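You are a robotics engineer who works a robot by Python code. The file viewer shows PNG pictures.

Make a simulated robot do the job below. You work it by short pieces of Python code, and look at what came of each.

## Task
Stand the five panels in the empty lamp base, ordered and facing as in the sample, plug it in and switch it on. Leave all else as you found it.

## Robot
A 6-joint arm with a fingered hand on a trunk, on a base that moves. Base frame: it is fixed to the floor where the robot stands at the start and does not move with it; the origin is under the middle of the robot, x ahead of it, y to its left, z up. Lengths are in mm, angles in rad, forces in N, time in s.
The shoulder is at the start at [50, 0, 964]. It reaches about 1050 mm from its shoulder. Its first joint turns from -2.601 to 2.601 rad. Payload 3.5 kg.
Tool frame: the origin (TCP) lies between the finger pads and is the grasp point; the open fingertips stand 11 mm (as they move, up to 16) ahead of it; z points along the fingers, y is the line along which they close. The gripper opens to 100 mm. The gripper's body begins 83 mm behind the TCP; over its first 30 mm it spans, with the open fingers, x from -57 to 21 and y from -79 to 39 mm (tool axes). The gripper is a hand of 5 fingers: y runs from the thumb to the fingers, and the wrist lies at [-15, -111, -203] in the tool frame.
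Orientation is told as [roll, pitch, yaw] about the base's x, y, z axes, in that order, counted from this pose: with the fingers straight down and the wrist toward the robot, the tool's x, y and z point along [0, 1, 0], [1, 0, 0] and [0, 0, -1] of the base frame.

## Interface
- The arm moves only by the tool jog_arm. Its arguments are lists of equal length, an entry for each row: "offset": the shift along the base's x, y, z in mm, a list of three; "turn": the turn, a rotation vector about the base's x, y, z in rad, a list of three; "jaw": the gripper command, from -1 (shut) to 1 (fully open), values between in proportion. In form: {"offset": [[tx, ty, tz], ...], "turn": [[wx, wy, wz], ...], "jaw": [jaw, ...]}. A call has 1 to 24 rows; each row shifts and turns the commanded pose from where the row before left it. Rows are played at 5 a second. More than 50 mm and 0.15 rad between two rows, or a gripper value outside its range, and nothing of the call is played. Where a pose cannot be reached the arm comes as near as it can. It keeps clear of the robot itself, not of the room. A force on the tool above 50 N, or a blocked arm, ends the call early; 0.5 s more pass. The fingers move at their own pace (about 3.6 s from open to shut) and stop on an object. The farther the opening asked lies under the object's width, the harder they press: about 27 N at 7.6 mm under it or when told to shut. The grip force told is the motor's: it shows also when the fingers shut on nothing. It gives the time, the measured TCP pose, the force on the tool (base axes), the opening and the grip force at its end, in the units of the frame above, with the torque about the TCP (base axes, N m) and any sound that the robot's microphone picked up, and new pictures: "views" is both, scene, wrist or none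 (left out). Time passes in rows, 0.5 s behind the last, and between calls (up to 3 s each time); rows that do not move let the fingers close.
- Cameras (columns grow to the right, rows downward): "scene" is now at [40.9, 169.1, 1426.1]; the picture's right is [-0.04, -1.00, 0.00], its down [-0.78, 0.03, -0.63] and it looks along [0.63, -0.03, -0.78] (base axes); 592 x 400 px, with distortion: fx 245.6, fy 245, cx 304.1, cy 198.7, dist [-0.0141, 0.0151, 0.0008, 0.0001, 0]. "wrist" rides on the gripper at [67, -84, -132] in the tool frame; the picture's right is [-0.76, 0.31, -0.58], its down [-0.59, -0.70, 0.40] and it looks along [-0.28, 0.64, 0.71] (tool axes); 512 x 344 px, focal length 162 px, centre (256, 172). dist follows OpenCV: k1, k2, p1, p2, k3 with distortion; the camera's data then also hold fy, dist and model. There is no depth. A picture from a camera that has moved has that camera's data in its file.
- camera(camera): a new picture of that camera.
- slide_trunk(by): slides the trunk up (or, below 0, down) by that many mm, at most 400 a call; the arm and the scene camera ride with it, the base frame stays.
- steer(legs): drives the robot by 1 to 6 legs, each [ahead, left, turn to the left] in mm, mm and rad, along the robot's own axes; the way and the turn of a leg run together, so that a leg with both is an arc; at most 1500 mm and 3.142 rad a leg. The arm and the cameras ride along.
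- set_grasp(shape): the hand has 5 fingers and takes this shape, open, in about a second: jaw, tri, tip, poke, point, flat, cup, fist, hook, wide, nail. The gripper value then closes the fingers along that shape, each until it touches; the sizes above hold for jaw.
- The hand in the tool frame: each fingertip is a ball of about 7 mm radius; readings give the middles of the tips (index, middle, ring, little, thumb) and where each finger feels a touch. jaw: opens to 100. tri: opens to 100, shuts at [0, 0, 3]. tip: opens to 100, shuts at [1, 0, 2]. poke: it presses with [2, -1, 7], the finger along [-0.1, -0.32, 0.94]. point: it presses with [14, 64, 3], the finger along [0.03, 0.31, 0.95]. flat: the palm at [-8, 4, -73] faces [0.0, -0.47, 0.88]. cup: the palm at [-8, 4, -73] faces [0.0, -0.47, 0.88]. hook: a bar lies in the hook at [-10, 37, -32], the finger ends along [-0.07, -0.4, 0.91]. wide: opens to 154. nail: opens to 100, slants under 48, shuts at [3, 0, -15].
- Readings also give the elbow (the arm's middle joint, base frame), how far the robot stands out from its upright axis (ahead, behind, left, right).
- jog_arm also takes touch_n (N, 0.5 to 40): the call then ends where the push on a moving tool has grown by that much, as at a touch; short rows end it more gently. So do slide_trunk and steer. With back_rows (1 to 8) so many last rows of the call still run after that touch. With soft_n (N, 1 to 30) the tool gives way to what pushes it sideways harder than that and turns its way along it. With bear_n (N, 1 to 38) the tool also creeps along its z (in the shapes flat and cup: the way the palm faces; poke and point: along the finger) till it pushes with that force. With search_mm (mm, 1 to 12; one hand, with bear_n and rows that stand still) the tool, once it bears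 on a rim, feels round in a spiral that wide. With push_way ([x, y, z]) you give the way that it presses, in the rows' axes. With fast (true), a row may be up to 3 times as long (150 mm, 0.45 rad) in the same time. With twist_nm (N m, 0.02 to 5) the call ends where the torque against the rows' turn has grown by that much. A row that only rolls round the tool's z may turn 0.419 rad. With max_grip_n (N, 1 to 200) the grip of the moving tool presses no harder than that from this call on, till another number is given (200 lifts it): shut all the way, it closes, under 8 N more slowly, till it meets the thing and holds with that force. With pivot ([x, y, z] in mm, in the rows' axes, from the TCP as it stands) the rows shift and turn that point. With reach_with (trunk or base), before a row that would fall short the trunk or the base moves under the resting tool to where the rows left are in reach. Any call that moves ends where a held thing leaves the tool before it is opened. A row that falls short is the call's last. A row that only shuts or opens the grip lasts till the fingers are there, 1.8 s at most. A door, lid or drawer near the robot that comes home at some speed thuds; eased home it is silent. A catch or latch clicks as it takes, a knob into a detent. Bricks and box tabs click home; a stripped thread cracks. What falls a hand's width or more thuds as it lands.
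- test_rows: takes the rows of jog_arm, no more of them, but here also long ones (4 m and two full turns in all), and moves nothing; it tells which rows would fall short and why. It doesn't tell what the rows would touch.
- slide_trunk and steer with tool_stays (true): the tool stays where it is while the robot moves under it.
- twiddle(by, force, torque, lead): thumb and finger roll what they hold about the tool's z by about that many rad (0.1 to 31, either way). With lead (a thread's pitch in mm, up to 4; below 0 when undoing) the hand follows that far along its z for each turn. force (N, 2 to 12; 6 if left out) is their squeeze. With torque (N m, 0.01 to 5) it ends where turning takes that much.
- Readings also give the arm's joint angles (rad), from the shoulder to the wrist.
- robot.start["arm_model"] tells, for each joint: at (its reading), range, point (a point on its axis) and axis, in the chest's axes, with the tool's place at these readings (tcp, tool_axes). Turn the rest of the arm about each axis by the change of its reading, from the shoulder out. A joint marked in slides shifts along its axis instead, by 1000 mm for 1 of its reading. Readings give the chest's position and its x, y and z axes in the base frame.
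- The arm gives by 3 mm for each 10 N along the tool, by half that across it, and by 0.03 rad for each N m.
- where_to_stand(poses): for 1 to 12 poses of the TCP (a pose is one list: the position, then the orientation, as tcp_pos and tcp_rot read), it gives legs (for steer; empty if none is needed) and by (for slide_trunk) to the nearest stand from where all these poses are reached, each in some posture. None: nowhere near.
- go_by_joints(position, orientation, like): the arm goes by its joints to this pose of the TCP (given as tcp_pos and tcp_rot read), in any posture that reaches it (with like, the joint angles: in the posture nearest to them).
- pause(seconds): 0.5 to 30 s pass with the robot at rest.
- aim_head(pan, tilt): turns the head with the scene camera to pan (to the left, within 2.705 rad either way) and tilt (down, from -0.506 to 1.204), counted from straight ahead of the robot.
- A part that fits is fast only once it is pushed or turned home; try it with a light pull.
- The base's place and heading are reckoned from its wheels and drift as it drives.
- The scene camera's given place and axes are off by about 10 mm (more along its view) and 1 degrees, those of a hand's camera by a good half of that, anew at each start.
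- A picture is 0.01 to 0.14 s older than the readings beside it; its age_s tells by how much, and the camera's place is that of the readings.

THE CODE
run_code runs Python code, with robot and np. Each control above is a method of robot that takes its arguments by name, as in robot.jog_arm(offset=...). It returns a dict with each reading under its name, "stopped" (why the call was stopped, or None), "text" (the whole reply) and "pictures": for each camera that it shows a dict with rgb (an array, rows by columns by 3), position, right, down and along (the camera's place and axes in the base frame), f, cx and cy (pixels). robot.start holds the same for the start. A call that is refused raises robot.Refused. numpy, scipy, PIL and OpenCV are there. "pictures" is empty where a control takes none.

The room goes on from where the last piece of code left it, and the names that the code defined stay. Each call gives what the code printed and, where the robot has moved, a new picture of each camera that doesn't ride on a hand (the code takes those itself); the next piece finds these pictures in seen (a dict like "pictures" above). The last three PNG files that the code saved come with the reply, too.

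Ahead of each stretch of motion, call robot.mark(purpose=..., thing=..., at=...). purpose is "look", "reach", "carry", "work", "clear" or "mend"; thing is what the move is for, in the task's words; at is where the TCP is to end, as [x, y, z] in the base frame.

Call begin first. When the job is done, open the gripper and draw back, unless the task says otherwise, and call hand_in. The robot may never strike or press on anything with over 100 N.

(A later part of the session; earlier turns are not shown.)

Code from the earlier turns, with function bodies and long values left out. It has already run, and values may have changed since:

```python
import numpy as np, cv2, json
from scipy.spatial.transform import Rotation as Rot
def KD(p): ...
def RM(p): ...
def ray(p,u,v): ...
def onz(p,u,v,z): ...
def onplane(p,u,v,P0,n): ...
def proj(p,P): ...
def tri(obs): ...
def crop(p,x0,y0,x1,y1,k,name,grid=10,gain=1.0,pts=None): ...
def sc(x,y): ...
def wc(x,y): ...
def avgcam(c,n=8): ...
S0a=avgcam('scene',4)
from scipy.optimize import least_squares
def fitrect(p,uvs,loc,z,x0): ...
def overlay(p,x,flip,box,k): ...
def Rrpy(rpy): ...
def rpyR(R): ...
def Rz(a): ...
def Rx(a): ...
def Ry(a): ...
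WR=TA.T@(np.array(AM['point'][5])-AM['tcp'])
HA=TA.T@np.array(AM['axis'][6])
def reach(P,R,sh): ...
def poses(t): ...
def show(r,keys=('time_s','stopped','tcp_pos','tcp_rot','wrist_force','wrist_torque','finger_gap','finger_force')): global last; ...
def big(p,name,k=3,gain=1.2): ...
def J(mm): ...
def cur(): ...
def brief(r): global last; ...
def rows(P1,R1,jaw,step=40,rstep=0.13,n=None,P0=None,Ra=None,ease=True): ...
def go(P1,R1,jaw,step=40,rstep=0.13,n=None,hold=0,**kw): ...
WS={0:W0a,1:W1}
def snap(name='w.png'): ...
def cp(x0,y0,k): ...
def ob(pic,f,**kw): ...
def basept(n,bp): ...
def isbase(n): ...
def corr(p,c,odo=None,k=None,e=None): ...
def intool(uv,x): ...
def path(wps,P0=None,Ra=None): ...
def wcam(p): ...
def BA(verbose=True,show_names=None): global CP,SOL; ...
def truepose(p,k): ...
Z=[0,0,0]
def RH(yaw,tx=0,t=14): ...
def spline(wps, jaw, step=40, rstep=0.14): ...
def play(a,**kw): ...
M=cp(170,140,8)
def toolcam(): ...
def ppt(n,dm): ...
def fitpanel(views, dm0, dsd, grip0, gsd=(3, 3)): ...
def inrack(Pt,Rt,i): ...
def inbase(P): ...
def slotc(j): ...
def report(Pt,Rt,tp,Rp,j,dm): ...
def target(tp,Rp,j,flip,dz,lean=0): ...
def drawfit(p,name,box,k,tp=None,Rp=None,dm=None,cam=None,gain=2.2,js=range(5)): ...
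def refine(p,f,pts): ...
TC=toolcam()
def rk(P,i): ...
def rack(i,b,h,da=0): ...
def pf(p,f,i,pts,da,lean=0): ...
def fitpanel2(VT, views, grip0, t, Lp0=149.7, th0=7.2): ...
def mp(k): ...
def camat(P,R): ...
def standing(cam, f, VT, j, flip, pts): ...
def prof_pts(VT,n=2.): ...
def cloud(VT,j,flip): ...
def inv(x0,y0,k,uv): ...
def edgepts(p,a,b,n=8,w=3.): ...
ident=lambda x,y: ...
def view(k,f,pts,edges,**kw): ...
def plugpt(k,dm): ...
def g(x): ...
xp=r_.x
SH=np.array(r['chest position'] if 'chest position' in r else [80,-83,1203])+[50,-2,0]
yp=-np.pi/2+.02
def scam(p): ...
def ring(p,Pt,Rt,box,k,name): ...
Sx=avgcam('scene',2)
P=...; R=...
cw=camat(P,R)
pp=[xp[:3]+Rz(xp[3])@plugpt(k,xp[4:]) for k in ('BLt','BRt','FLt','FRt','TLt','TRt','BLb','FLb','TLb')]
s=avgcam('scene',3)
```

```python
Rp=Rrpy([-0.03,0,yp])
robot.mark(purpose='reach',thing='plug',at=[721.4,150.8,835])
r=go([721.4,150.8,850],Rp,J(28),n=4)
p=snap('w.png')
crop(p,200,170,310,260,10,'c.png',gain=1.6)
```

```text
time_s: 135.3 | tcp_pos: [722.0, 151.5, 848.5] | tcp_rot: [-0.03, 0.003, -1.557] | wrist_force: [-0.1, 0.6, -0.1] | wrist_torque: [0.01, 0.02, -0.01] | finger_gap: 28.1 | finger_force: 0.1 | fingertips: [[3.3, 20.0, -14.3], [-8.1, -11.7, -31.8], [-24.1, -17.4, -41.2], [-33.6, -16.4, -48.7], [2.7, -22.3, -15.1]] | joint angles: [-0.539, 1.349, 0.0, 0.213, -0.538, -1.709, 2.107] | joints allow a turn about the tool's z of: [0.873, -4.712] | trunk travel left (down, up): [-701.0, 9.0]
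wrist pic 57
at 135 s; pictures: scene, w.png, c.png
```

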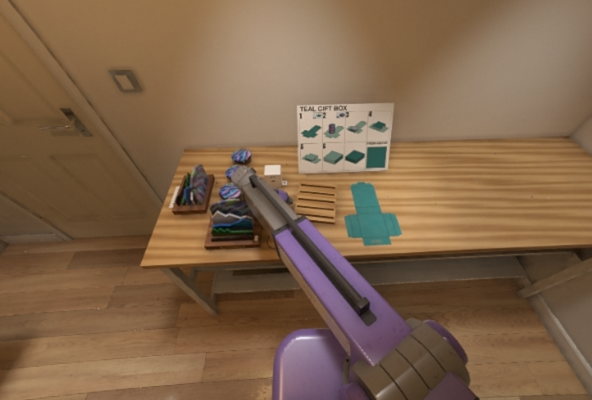

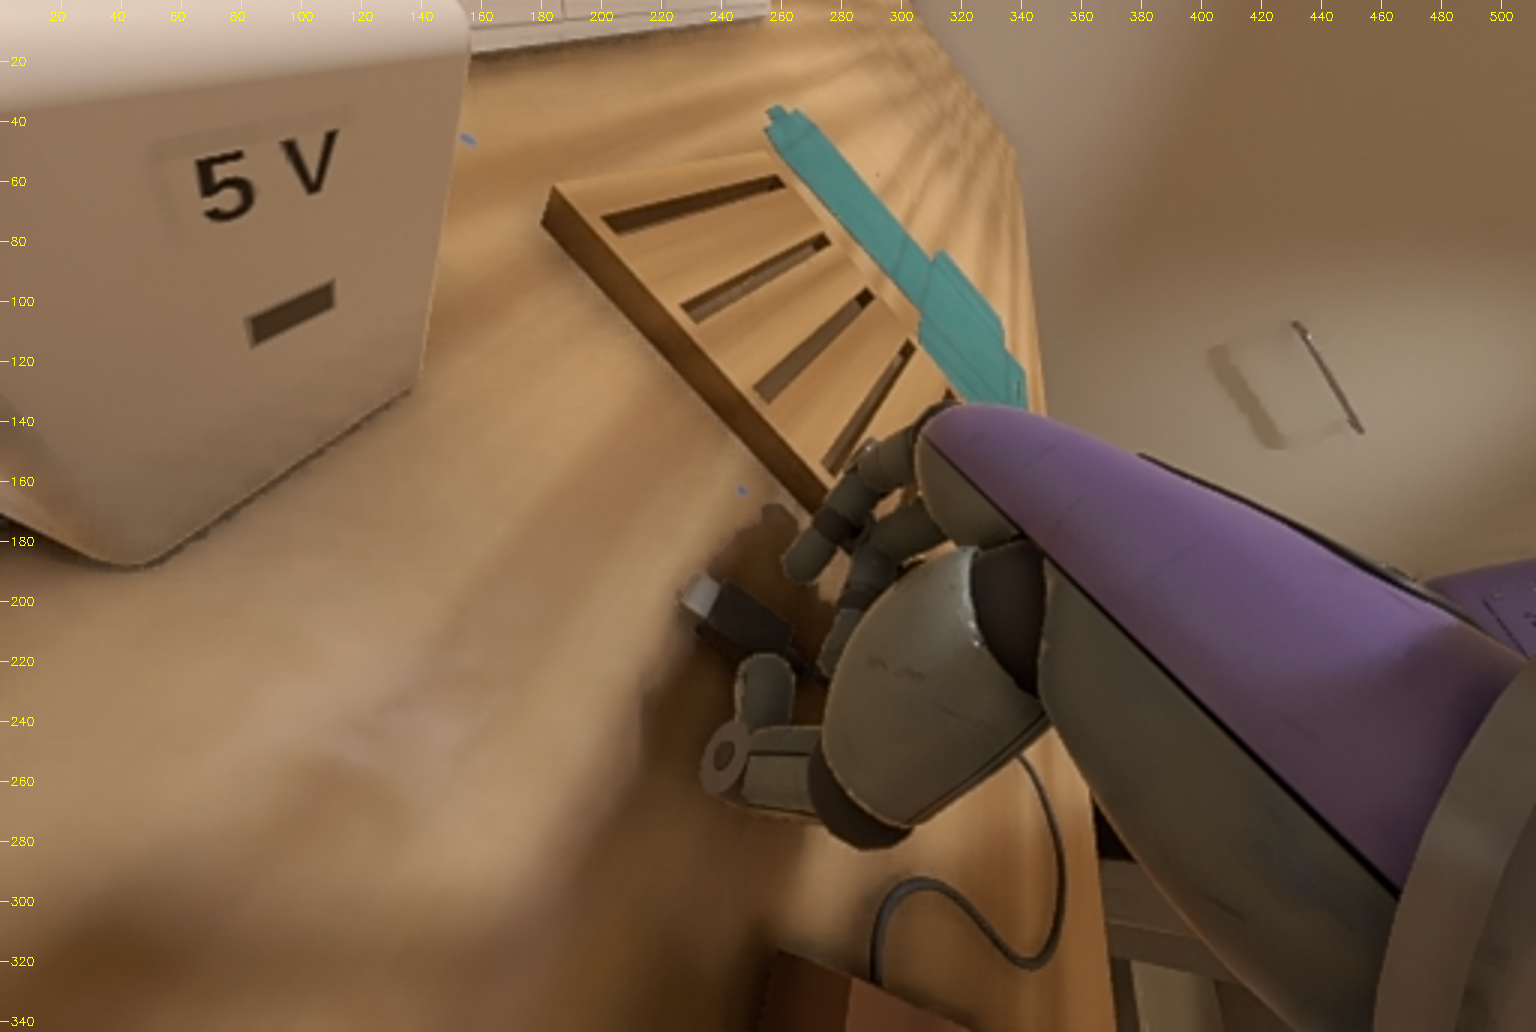

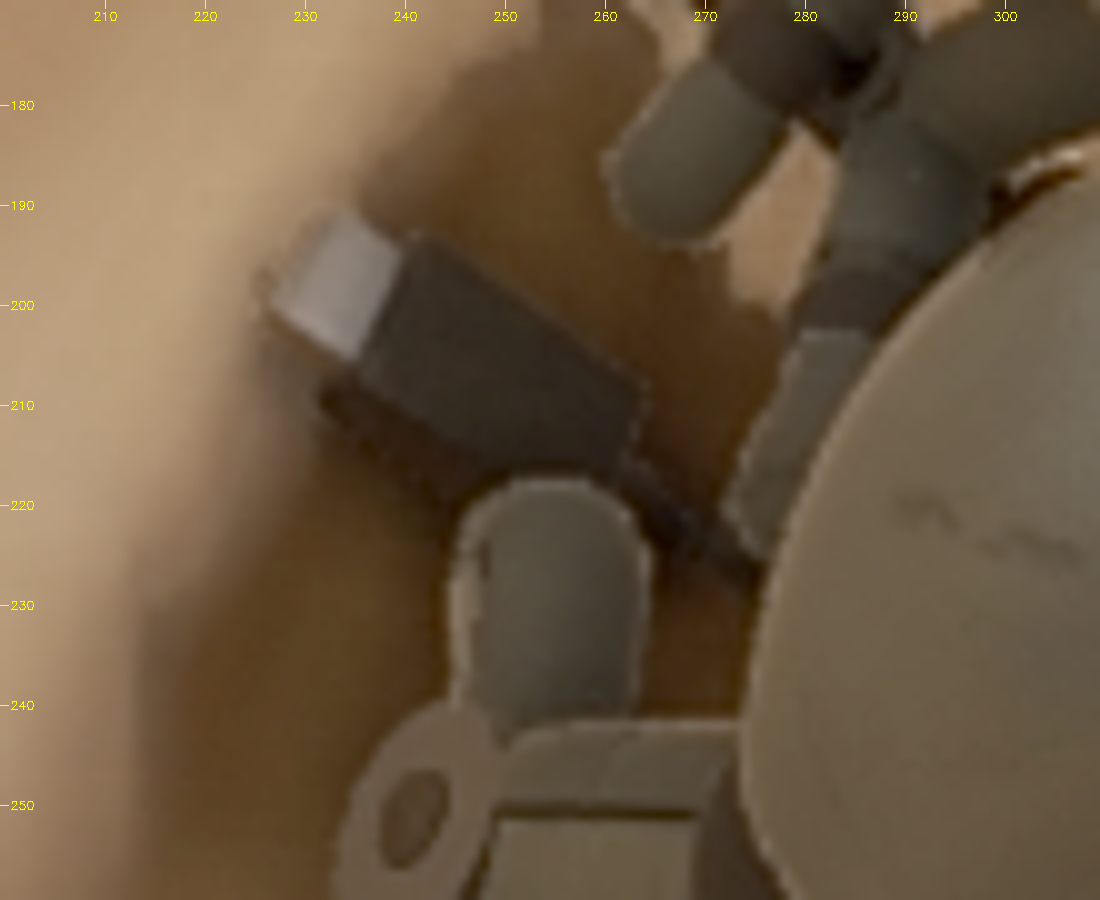

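```python
p=WS[57]
P,R=cur(); c=camat(P,R)
def plugpts(x,keys):
    return np.array([x[:3]+Rz(x[3])@plugpt(k,xp[4:]) for k in keys])
keys=['FLt','FRt','BLt','BRt','FLb','TLt','TRt','TLb']
f=cp(200,170,10)
obs={'FRt':(423,230),'BRt':(646,390),'FLt':(357,372),'TLt':(272,303),'TRt':(340,208),'FLb':(318,402)}
def g(x): return np.r_[(proj(c,plugpts(np.r_[x[0],x[1],x[2],x[3]],obs))-np.array([f(*q) for q in obs.values()])).ravel(),(x[2]-846.5)/1.0]
r_=least_squares(g,xp[:4]); print(r_.x,r_.fun.round(1))
tips=np.array(last['fingertips'])
crop(p,200,170,310,260,10,'c.png',gain=1.8,pts=list(proj(c,plugpts(r_.x,keys)))+list(proj(TC,tips[[0,4]])))
print('pinch mid',P+R@((tips[0]+tips[4])/2))
pc=[SOL['port']+np.array([-0.02*a,a,b]) for a in (-7.25,7.25) for b in (-3.25,3.25)]
crop(p,60,70,140,140,12,'c2.png',gain=1.3,pts=proj(c,pc))
```

```text
[727.302 152.823 846.558   0.006] [ 0.4 -0.  -0.3  0.   0.2  0.3  1.1  0.1 -0.7 -0.  -0.8 -0.4  0.1]
pinch mid [725.424 152.654 863.107]
at 135 s; pictures: c.png, c2.png
```

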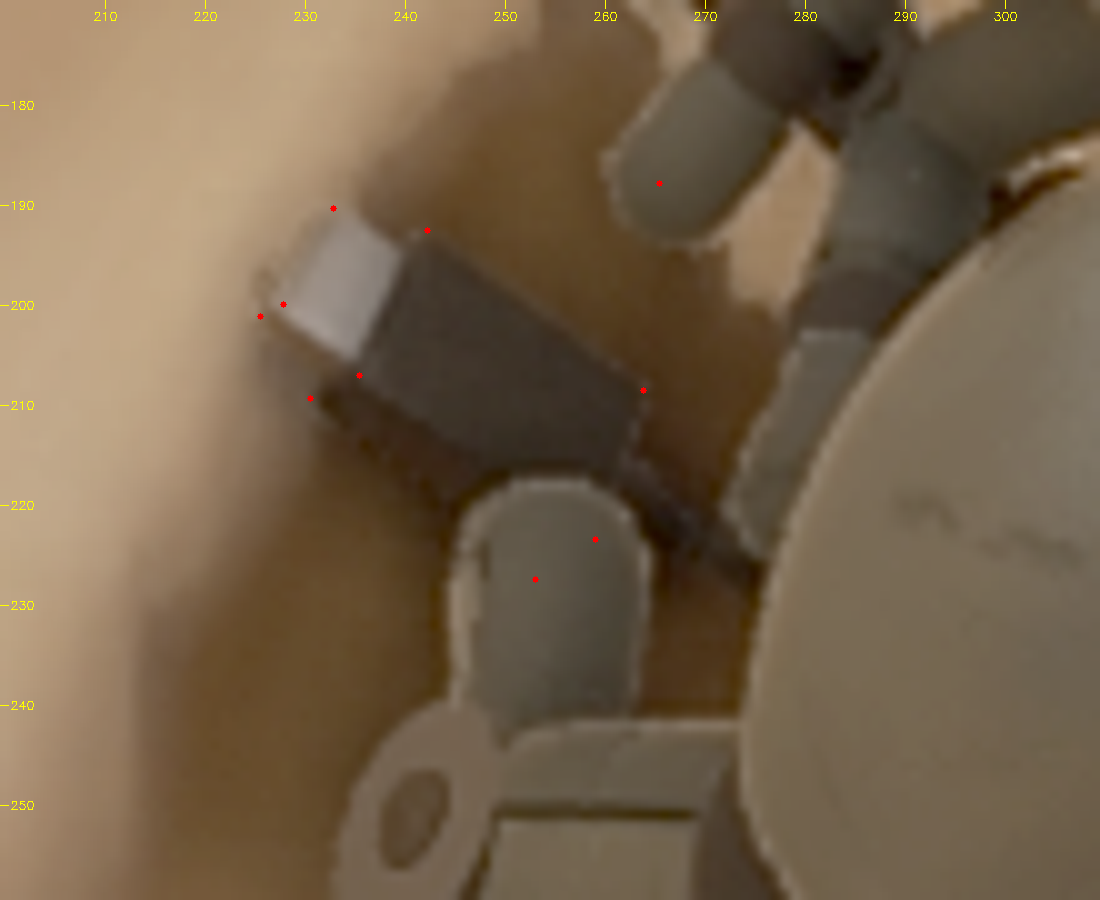

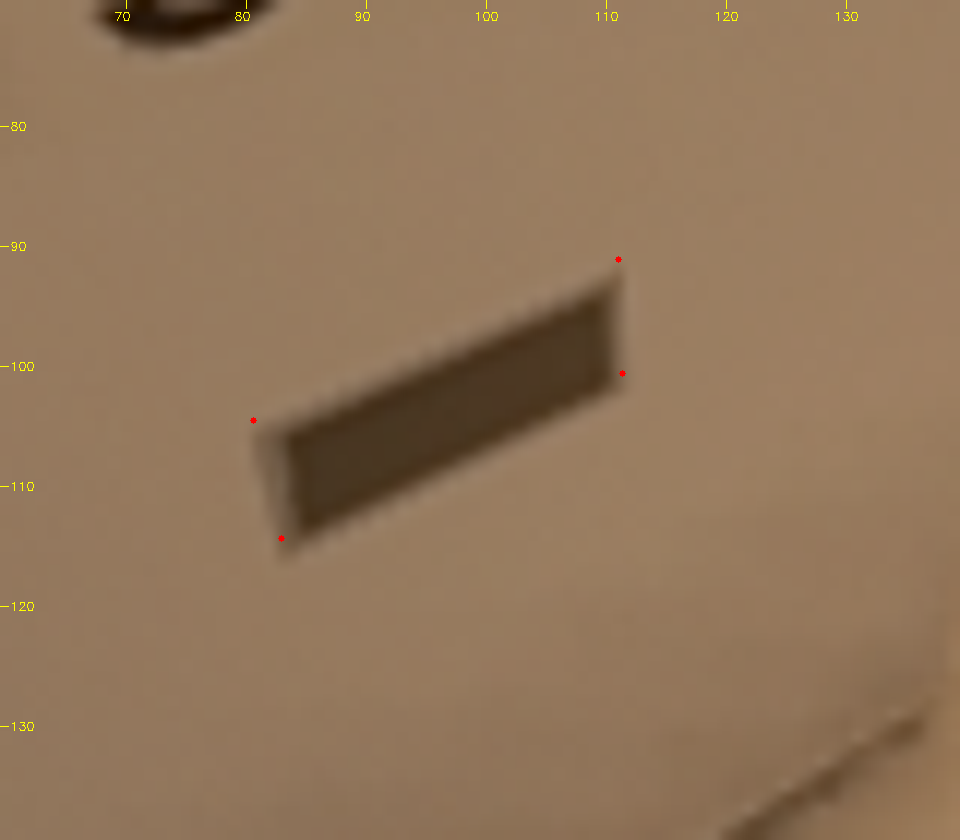

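```python
r=robot.jog_arm(offset=[[0.3,0,-6],[0.2,0,-4]],turn=[Z]*2 if np.ndim(Z)==1 and not np.any(Z) else [[0,0,0]]*2,jaw=[J(28)]*2); brief(r)
r=robot.jog_arm(offset=[[0,0,0]]*3,turn=[[0,0,0]]*3,jaw=[J(28)]*3,bear_n=3); brief(r)
```

```text
time_s: 136.1 | tcp_pos: [722.8, 151.4, 839.2] | tcp_rot: [-0.033, 0.001, -1.555] | wrist_force: [-0.1, -0.2, 0.6] | wrist_torque: [0.01, -0.01, 0.01] | finger_gap: 28.1 | finger_force: 0.1 | fingertips: [[3.3, 20.0, -14.3], [-8.1, -11.7, -31.8], [-24.1, -17.4, -41.2], [-33.6, -16.4, -48.7], [2.7, -22.3, -15.1]] | joint angles: [-0.539, 1.337, 0.0, 0.216, -0.536, -1.696, 2.112] | joints allow a turn about the tool's z of: [1.047, -4.887] | trunk travel left (down, up): [-701.0, 9.0]
time_s: 137.1 | tcp_pos: [722.5, 150.2, 835.4] | tcp_rot: [-0.031, 0.001, -1.555] | wrist_force: [0.2, -0.7, 0.2] | mean force: [-0.31, -0.06, -0.24] | wrist_torque: [0.0, 0.01, -0.01] | finger_gap: 28.1 | finger_force: 0.2 | fingertips: [[3.3, 20.0, -14.3], [-8.1, -11.7, -31.8], [-24.1, -17.4, -41.2], [-33.6, -16.4, -48.7], [2.7, -22.3, -15.1]] | joint angles: [-0.538, 1.332, 0.0, 0.216, -0.536, -1.693, 2.114] | joints allow a turn about the tool's z of: [1.047, -4.887] | trunk travel left (down, up): [-701.0, 9.0]
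at 137 s; pictures: scene
```

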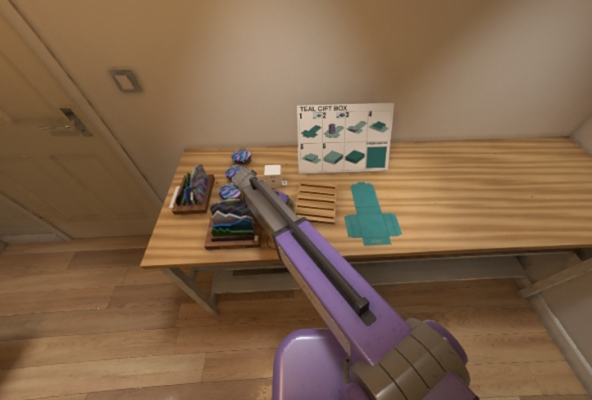

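```python
r=robot.jog_arm(offset=[[0,0.6,0]]+[[0,0,0]]*4,turn=[[0,0,0]]*5,jaw=[J(28)]*5,bear_n=3); brief(r)
p=snap(None); crop(p,200,170,310,260,10,'c.png',gain=1.8)
```

```text
time_s: 138.4 | tcp_pos: [722.1, 151.5, 835.1] | tcp_rot: [-0.031, 0.001, -1.555] | wrist_force: [1.1, 0.0, 3.1] | mean force: [0.21, -0.11, 1.53] | wrist_torque: [-0.01, 0.01, -0.02] | finger_gap: 28.1 | finger_force: 0.0 | fingertips: [[3.3, 20.0, -14.3], [-8.1, -11.7, -31.8], [-24.1, -17.4, -41.2], [-33.6, -16.4, -48.7], [2.7, -22.3, -15.1]] | touch: [[6.4, 19.8, -6.7], -, -, -, -] | joint angles: [-0.541, 1.328, 0.0, 0.216, -0.536, -1.691, 2.117] | joints allow a turn about the tool's z of: [1.047, -4.887] | trunk travel left (down, up): [-701.0, 9.0]
wrist pic 58
at 138 s; pictures: scene, c.png
```

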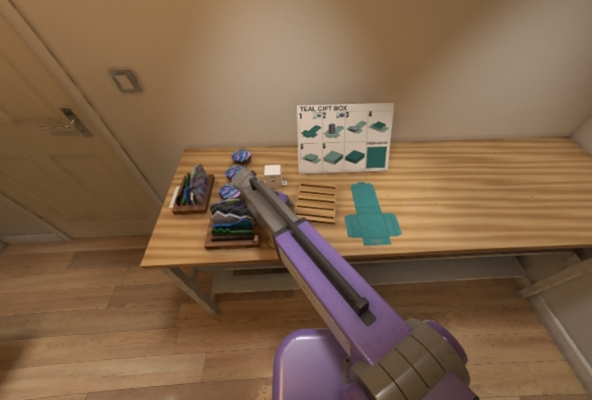

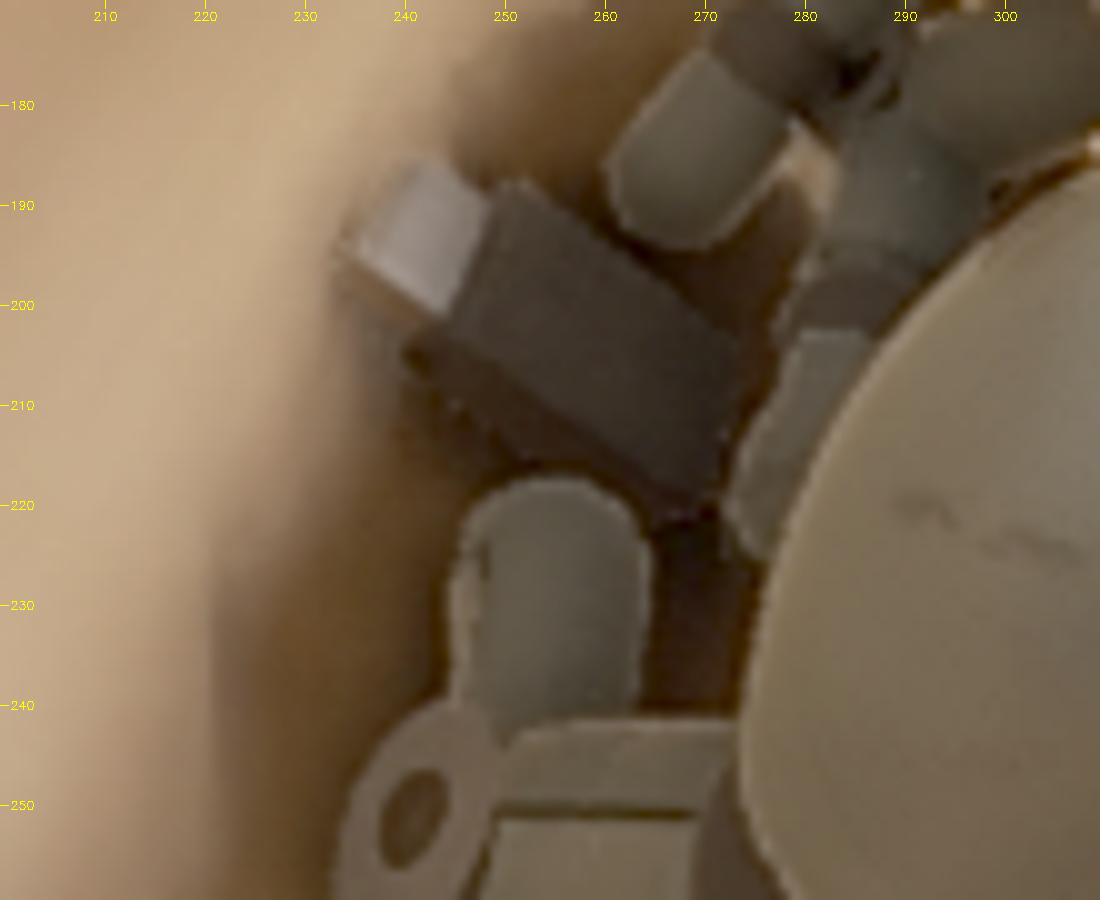

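```python
r=robot.jog_arm(offset=[[0,0,0]]*2,turn=[[0,0,0]]*2,jaw=[-1]*2,bear_n=3,max_grip_n=5); brief(r)
p=snap(None); crop(p,200,170,310,260,10,'c.png',gain=1.8)
```

```text
time_s: 140.2 | tcp_pos: [721.8, 151.5, 832.8] | tcp_rot: [-0.031, 0.003, -1.555] | wrist_force: [-0.3, 0.6, 3.1] | mean force: [0.29, 0.34, 1.78] | wrist_torque: [-0.01, -0.03, 0.01] | finger_gap: 13.8 | finger_force: 4.9 | fingertips: [[3.9, 14.2, -14.6], [-7.7, -16.0, -42.7], [-23.0, -19.1, -49.4], [-31.8, -17.1, -57.2], [3.6, -15.2, -14.6]] | touch: [[3.5, 8.7, -14.4], -, -, -, [1.0, -9.2, -11.8]] | joint angles: [-0.539, 1.328, 0.0, 0.218, -0.536, -1.689, 2.117] | joints allow a turn about the tool's z of: [1.047, -4.887] | trunk travel left (down, up): [-701.0, 9.0]
wrist pic 59
at 140 s; pictures: scene, c.png
```

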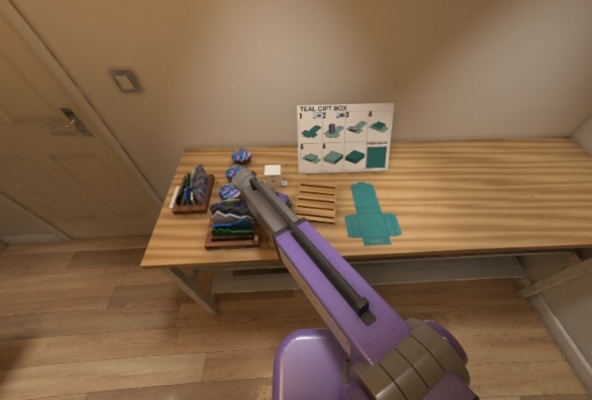

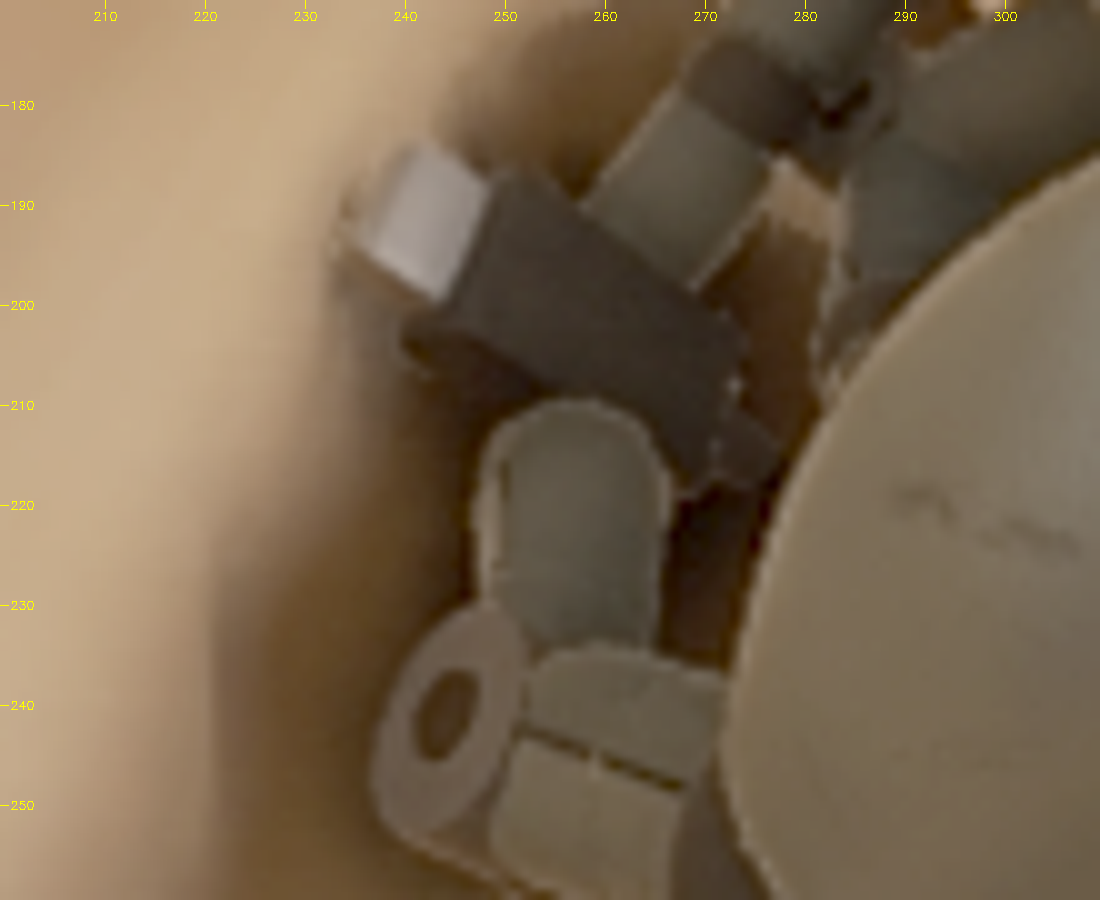

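```python
robot.mark(purpose='carry',thing='plug',at=[805,179,878])
r=robot.jog_arm(offset=[[0,0,0.5],[0,0,4],[0,0,8],[0,0,8],[2,1,8]],turn=[[0,0,0]]*5,jaw=[-1]*5,max_grip_n=14); brief(r)
p=snap('w.png'); crop(p,200,170,310,260,10,'c.png',gain=1.8)
```

```text
time_s: 141.6 | tcp_pos: [724.4, 153.2, 861.0] | tcp_rot: [-0.033, 0.003, -1.555] | wrist_force: [0.8, -0.7, -0.4] | wrist_torque: [-0.01, -0.04, 0.01] | finger_gap: 11.4 | finger_force: 14.2 | fingertips: [[4.3, 13.8, -14.6], [-8.7, -15.7, -48.6], [-22.8, -20.8, -54.3], [-32.3, -17.4, -61.3], [3.6, -15.2, -14.6]] | touch: [[3.1, 8.5, -14.7], -, -, -, [3.4, -8.7, -14.1]] | joint angles: [-0.539, 1.367, 0.0, 0.215, -0.538, -1.724, 2.096] | joints allow a turn about the tool's z of: [0.698, -4.712] | trunk travel left (down, up): [-701.0, 9.0]
wrist pic 60
at 142 s; pictures: scene, w.png, c.png
```

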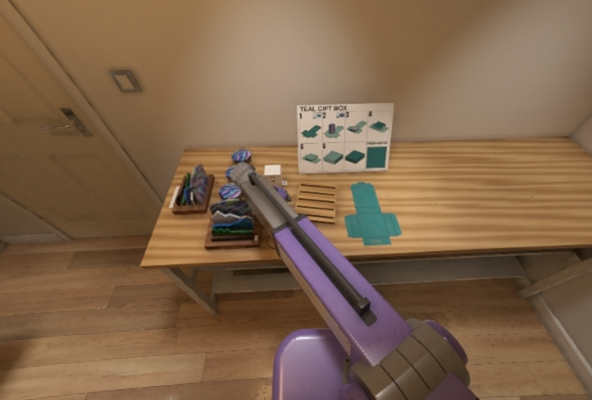

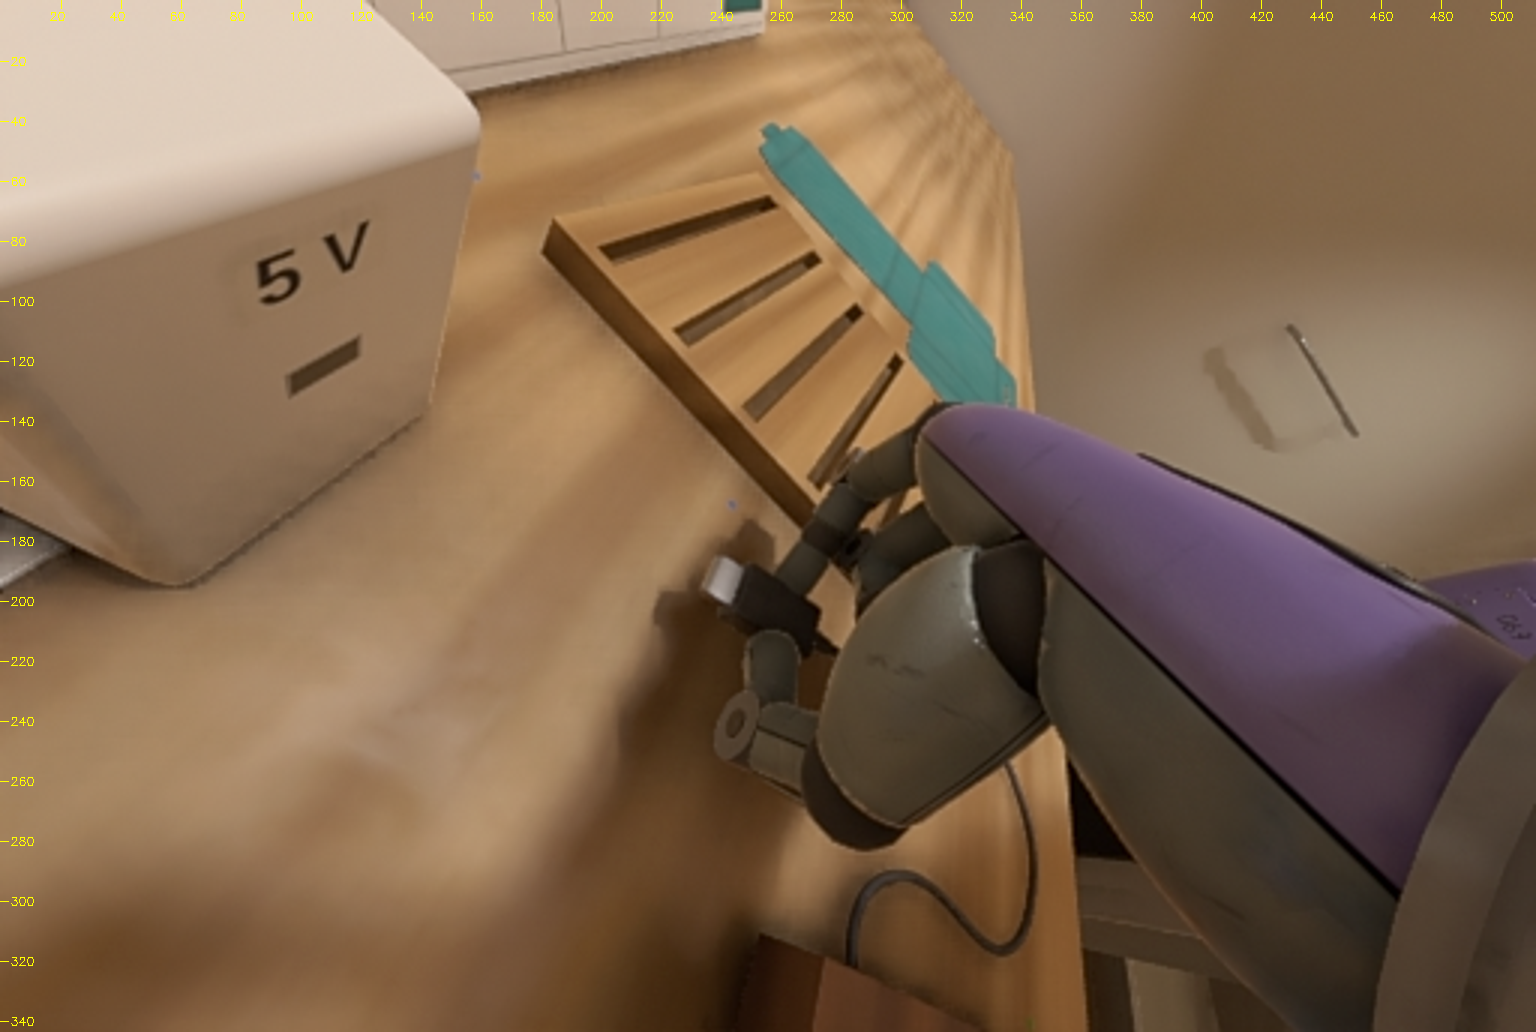

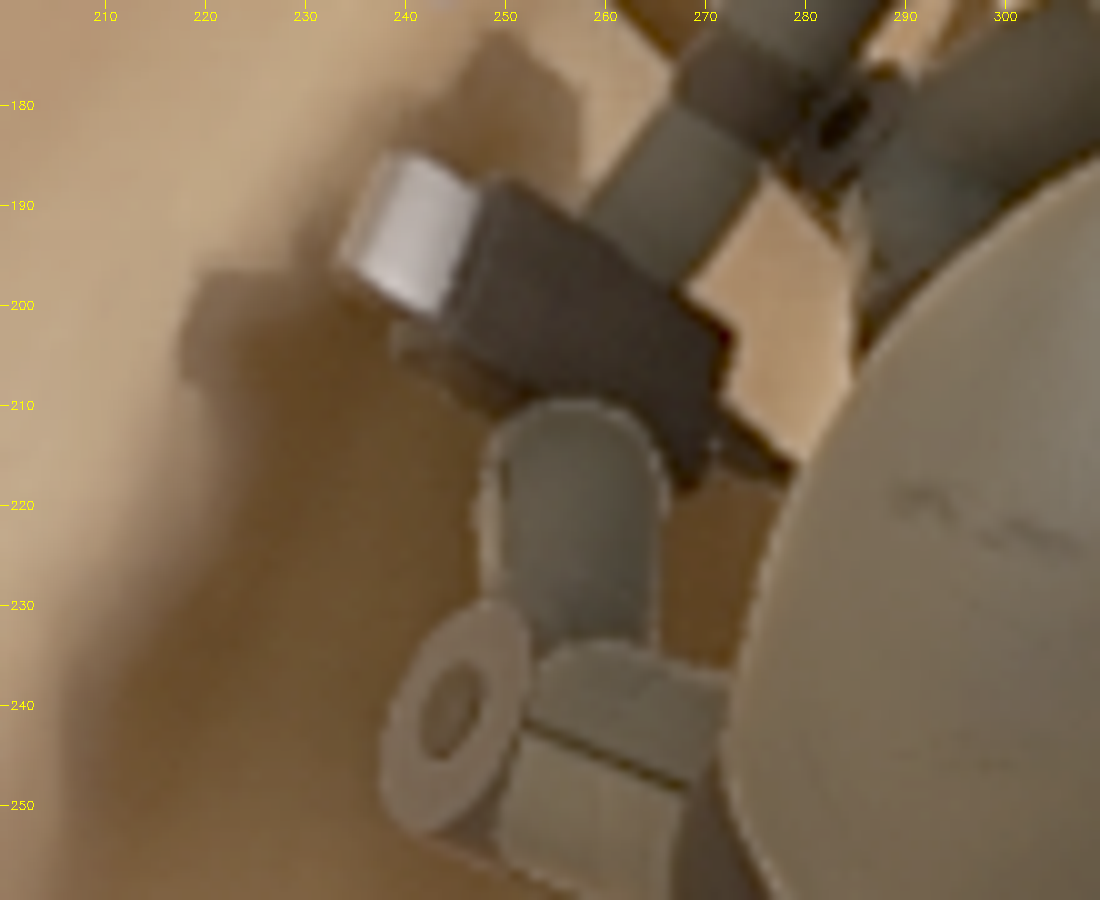

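```python
for k,n in ((58,'a.png'),(59,'b.png'),(60,'c.png')):
    crop(WS[k],225,175,285,228,18,n,gain=2.0)
```

```text
at 142 s; pictures: a.png, b.png, c.png
```

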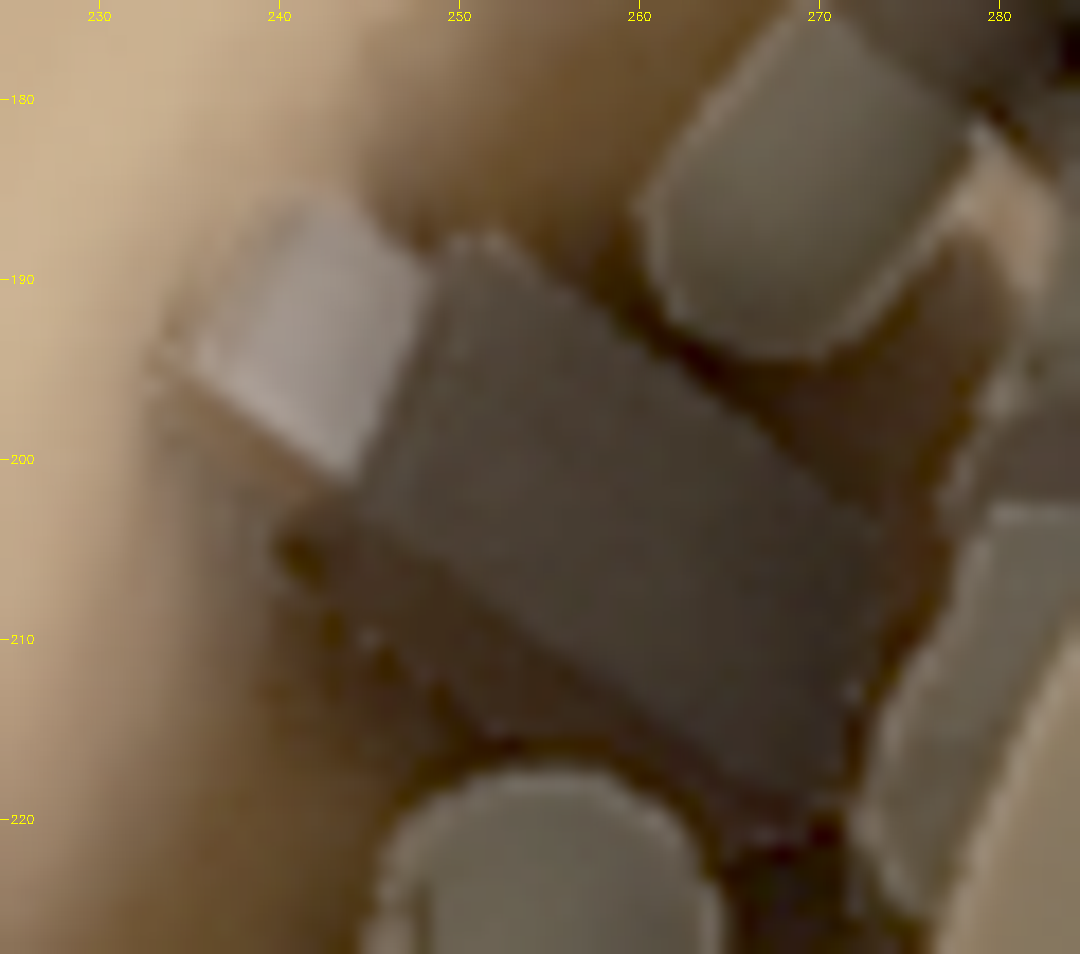

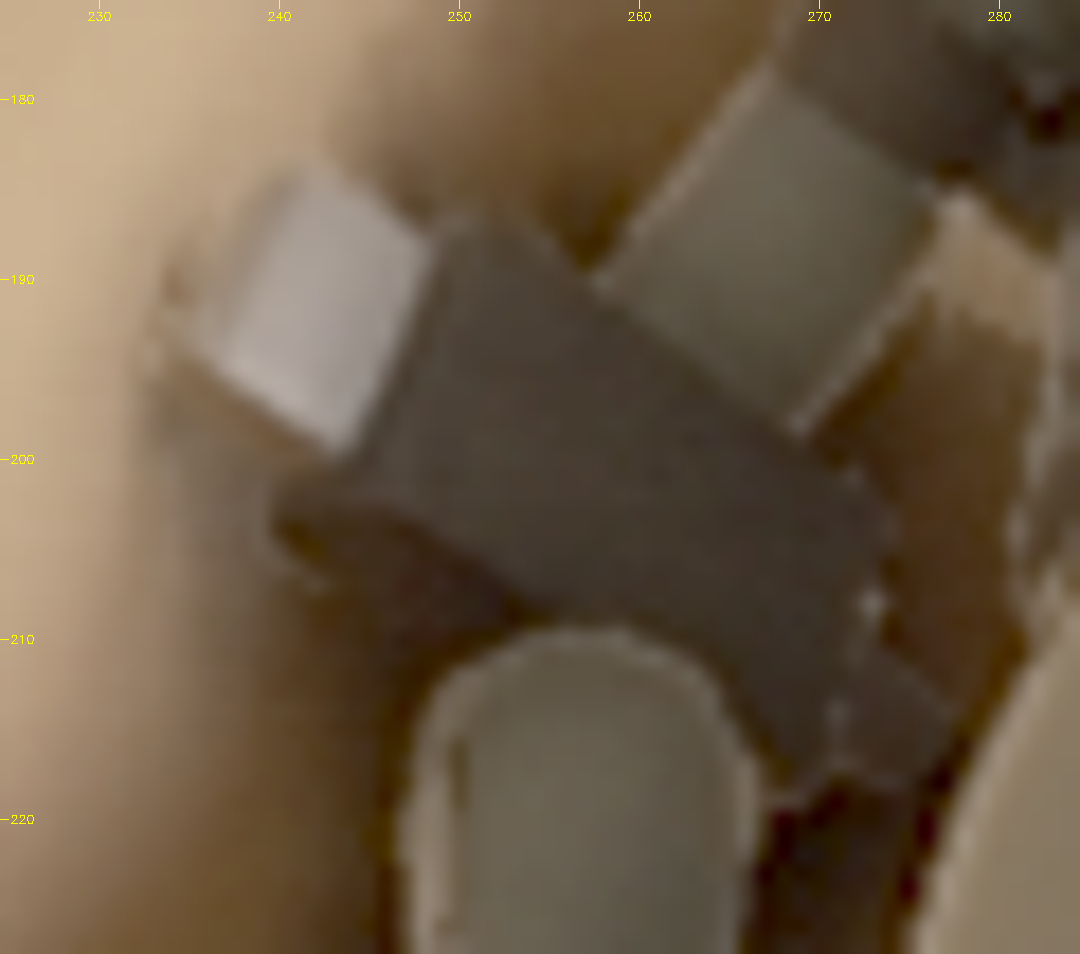

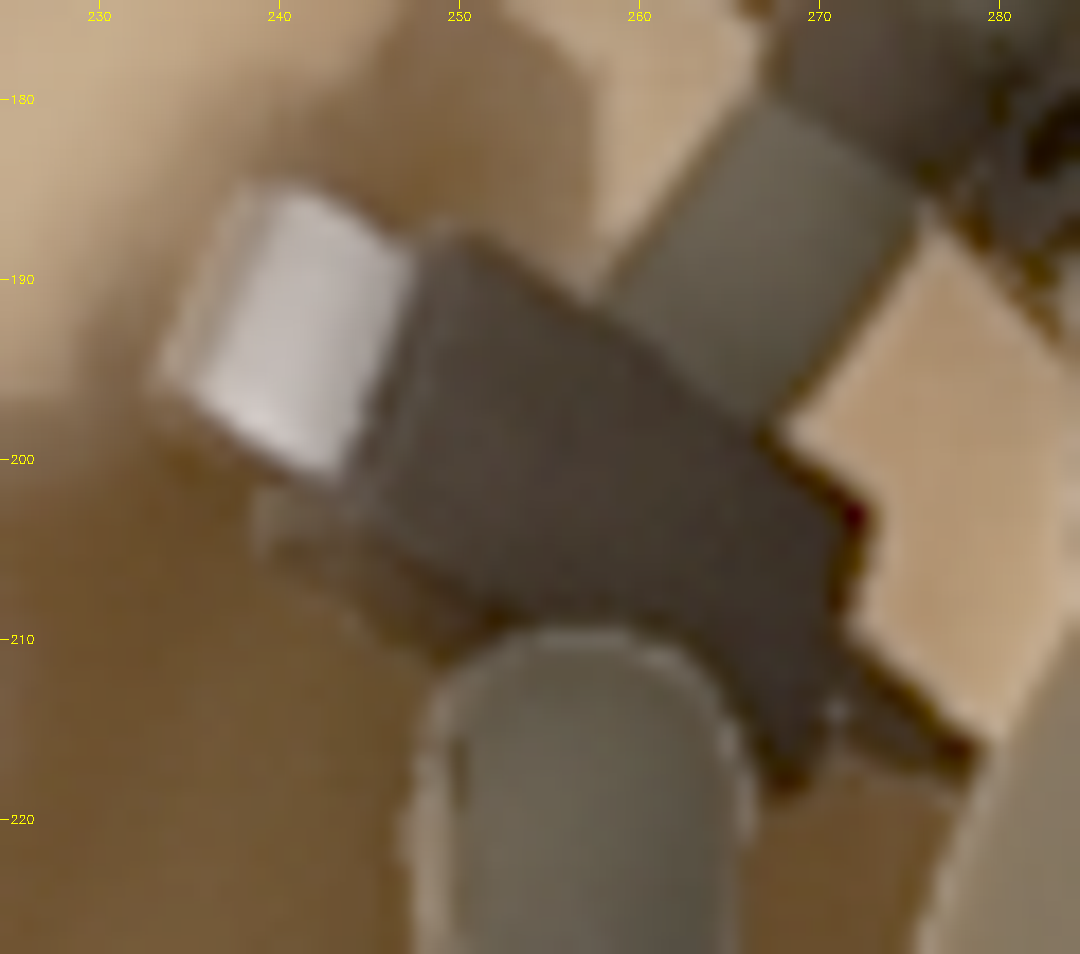

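```python
f=cp(225,175,18)
OB={58:dict(TRt=(335,195),TLt=(190,362),JLt=(350,482),JRt=(432,275),FRt=(485,232),FLt=(358,510),BRt=(885,520),BLt=(815,810),FLb=(272,550)),
59:dict(TRt=(320,165),TLt=(188,342),JLt=(342,455),JRt=(430,245),FRt=(485,212),FLt=(355,485),BRt=(890,495),BLt=(820,785),FLb=(268,520)),
60:dict(TRt=(290,178),TLt=(180,380),JLt=(332,482),JRt=(415,255),FRt=(465,228),FLt=(350,505),BRt=(872,505),BLt=(815,780),FLb=(252,535))}
def pp(k,dm):
    if k[0]=='J':
        v=plugpt('T'+k[1:],dm).copy(); v[0]=dm[0]/2; return v
    return plugpt(k,dm)
def pose_of(k): return np.array(WS[k]['r']['tcp_pos']),Rrpy(WS[k]['r']['tcp_rot'])
def g(x):
    dm=x[:6]; out=[(dm-np.array([28.7,17,9,9,11.8,4.4]))/0.7]
    for i,k in enumerate(OB):
        e=x[6+6*i:12+6*i]; P,R=pose_of(k); c=camat(P,R); Rq=Rot.from_rotvec(e[3:]).as_matrix()
        X=np.array([P+e[:3]+Rq@pp(n,dm) for n in OB[k]])
        out.append((proj(c,X)-np.array([f(*q) for q in OB[k].values()])).ravel()/.5)
        if k<60: out.append([(P[2]+e[2]-846.5)/(.3 if k==58 else .6),e[3]/(.003 if k==58 else .02),e[4]/(.003 if k==58 else .02)])
    out.append([(x[6+6+1]-x[6+12+1]+0.2)/.3,x[6+12+3]/.04])
    return np.concatenate(out)
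r_=least_squares(g,np.r_[xp[4:],[5,1,12,0,0,0]*3],x_scale='jac'); x=r_.x
sd=np.sqrt(np.diag(np.linalg.inv(r_.jac.T@r_.jac)))
print(x[:6]); 
for i,k in enumerate(OB):
    e=x[6+6*i:12+6*i]; print(k,e,sd[6+6*i:12+6*i],'tip',e[:3]+Rot.from_rotvec(e[3:]).as_matrix()@np.array([x[0]/2+x[3],0,0]))
print(np.sqrt((r_.fun**2).mean()))
XP=x
```

```text
[28.626 16.654  8.86   8.635 12.429  3.761]
58 [ 4.665 -0.338 11.432 -0.     0.001  0.022] [0.254 0.302 0.295 0.003 0.003 0.012] tip [27.607  0.165 11.419]
59 [ 6.204 -0.298 13.525 -0.014  0.016  0.027] [0.356 0.437 0.556 0.018 0.016 0.014] tip [29.14   0.328 13.151]
60 [ 6.101 -0.141 12.453 -0.02   0.022  0.062] [0.469 0.51  0.8   0.027 0.028 0.018] tip [29.     1.265 11.933]
0.9657748637081988
at 142 s; pictures: none, as the robot has not moved
```

```python
P60,R60=pose_of(60); e=XP[18:24]
PLc=R60.T@e[:3]; PLR=R60.T@Rot.from_rotvec(e[3:]).as_matrix(); DM=XP[:6]
Ri=Rrpy([-0.033,0.0,-1.578]); print(Ri@PLR, reach(np.array([823,180,879.]),Ri,SH))
r=go([764,178.4,879],Ri,-1,n=4)
p=snap('w.png'); crop(p,225,175,285,228,18,'c.png',gain=2.0)
P,R=cur(); c=camat(P,R); uv=proj(c,pc); print(uv)
u0,v0=(uv.mean(0)-35).astype(int); u0=max(u0,0); print(u0,v0)
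crop(p,u0,v0,u0+70,v0+70,14,'c2.png',gain=1.3,pts=uv)
```

```text
[[ 0.999 -0.039  0.022]
 [ 0.038  0.999  0.023]
 [-0.023 -0.022  0.999]] (np.float64(791.9084728934578), np.float64(1.7595669504408282))
time_s: 142.9 | tcp_pos: [764.3, 177.7, 879.4] | tcp_rot: [-0.028, -0.004, -1.579] | wrist_force: [-0.3, 0.2, 0.0] | wrist_torque: [0.0, 0.01, -0.01] | finger_gap: 11.4 | finger_force: 14.1 | fingertips: [[4.3, 13.8, -14.6], [-8.7, -15.7, -48.6], [-22.8, -20.8, -54.3], [-32.3, -17.4, -61.3], [3.6, -15.2, -14.6]] | touch: [[4.0, 9.0, -15.6], -, -, -, [2.4, -8.3, -13.7]] | joint angles: [-0.543, 1.405, 0.0, 0.258, -0.538, -1.768, 2.101] | joints allow a turn about the tool's z of: [0.524, -4.538] | trunk travel left (down, up): [-701.0, 9.0]
wrist pic 61
[[191.168 153.186]
 [193.837 149.265]
 [180.918 165.517]
 [183.404 161.76 ]]
152 122
at 143 s; pictures: scene, w.png, c.png, c2.png
```

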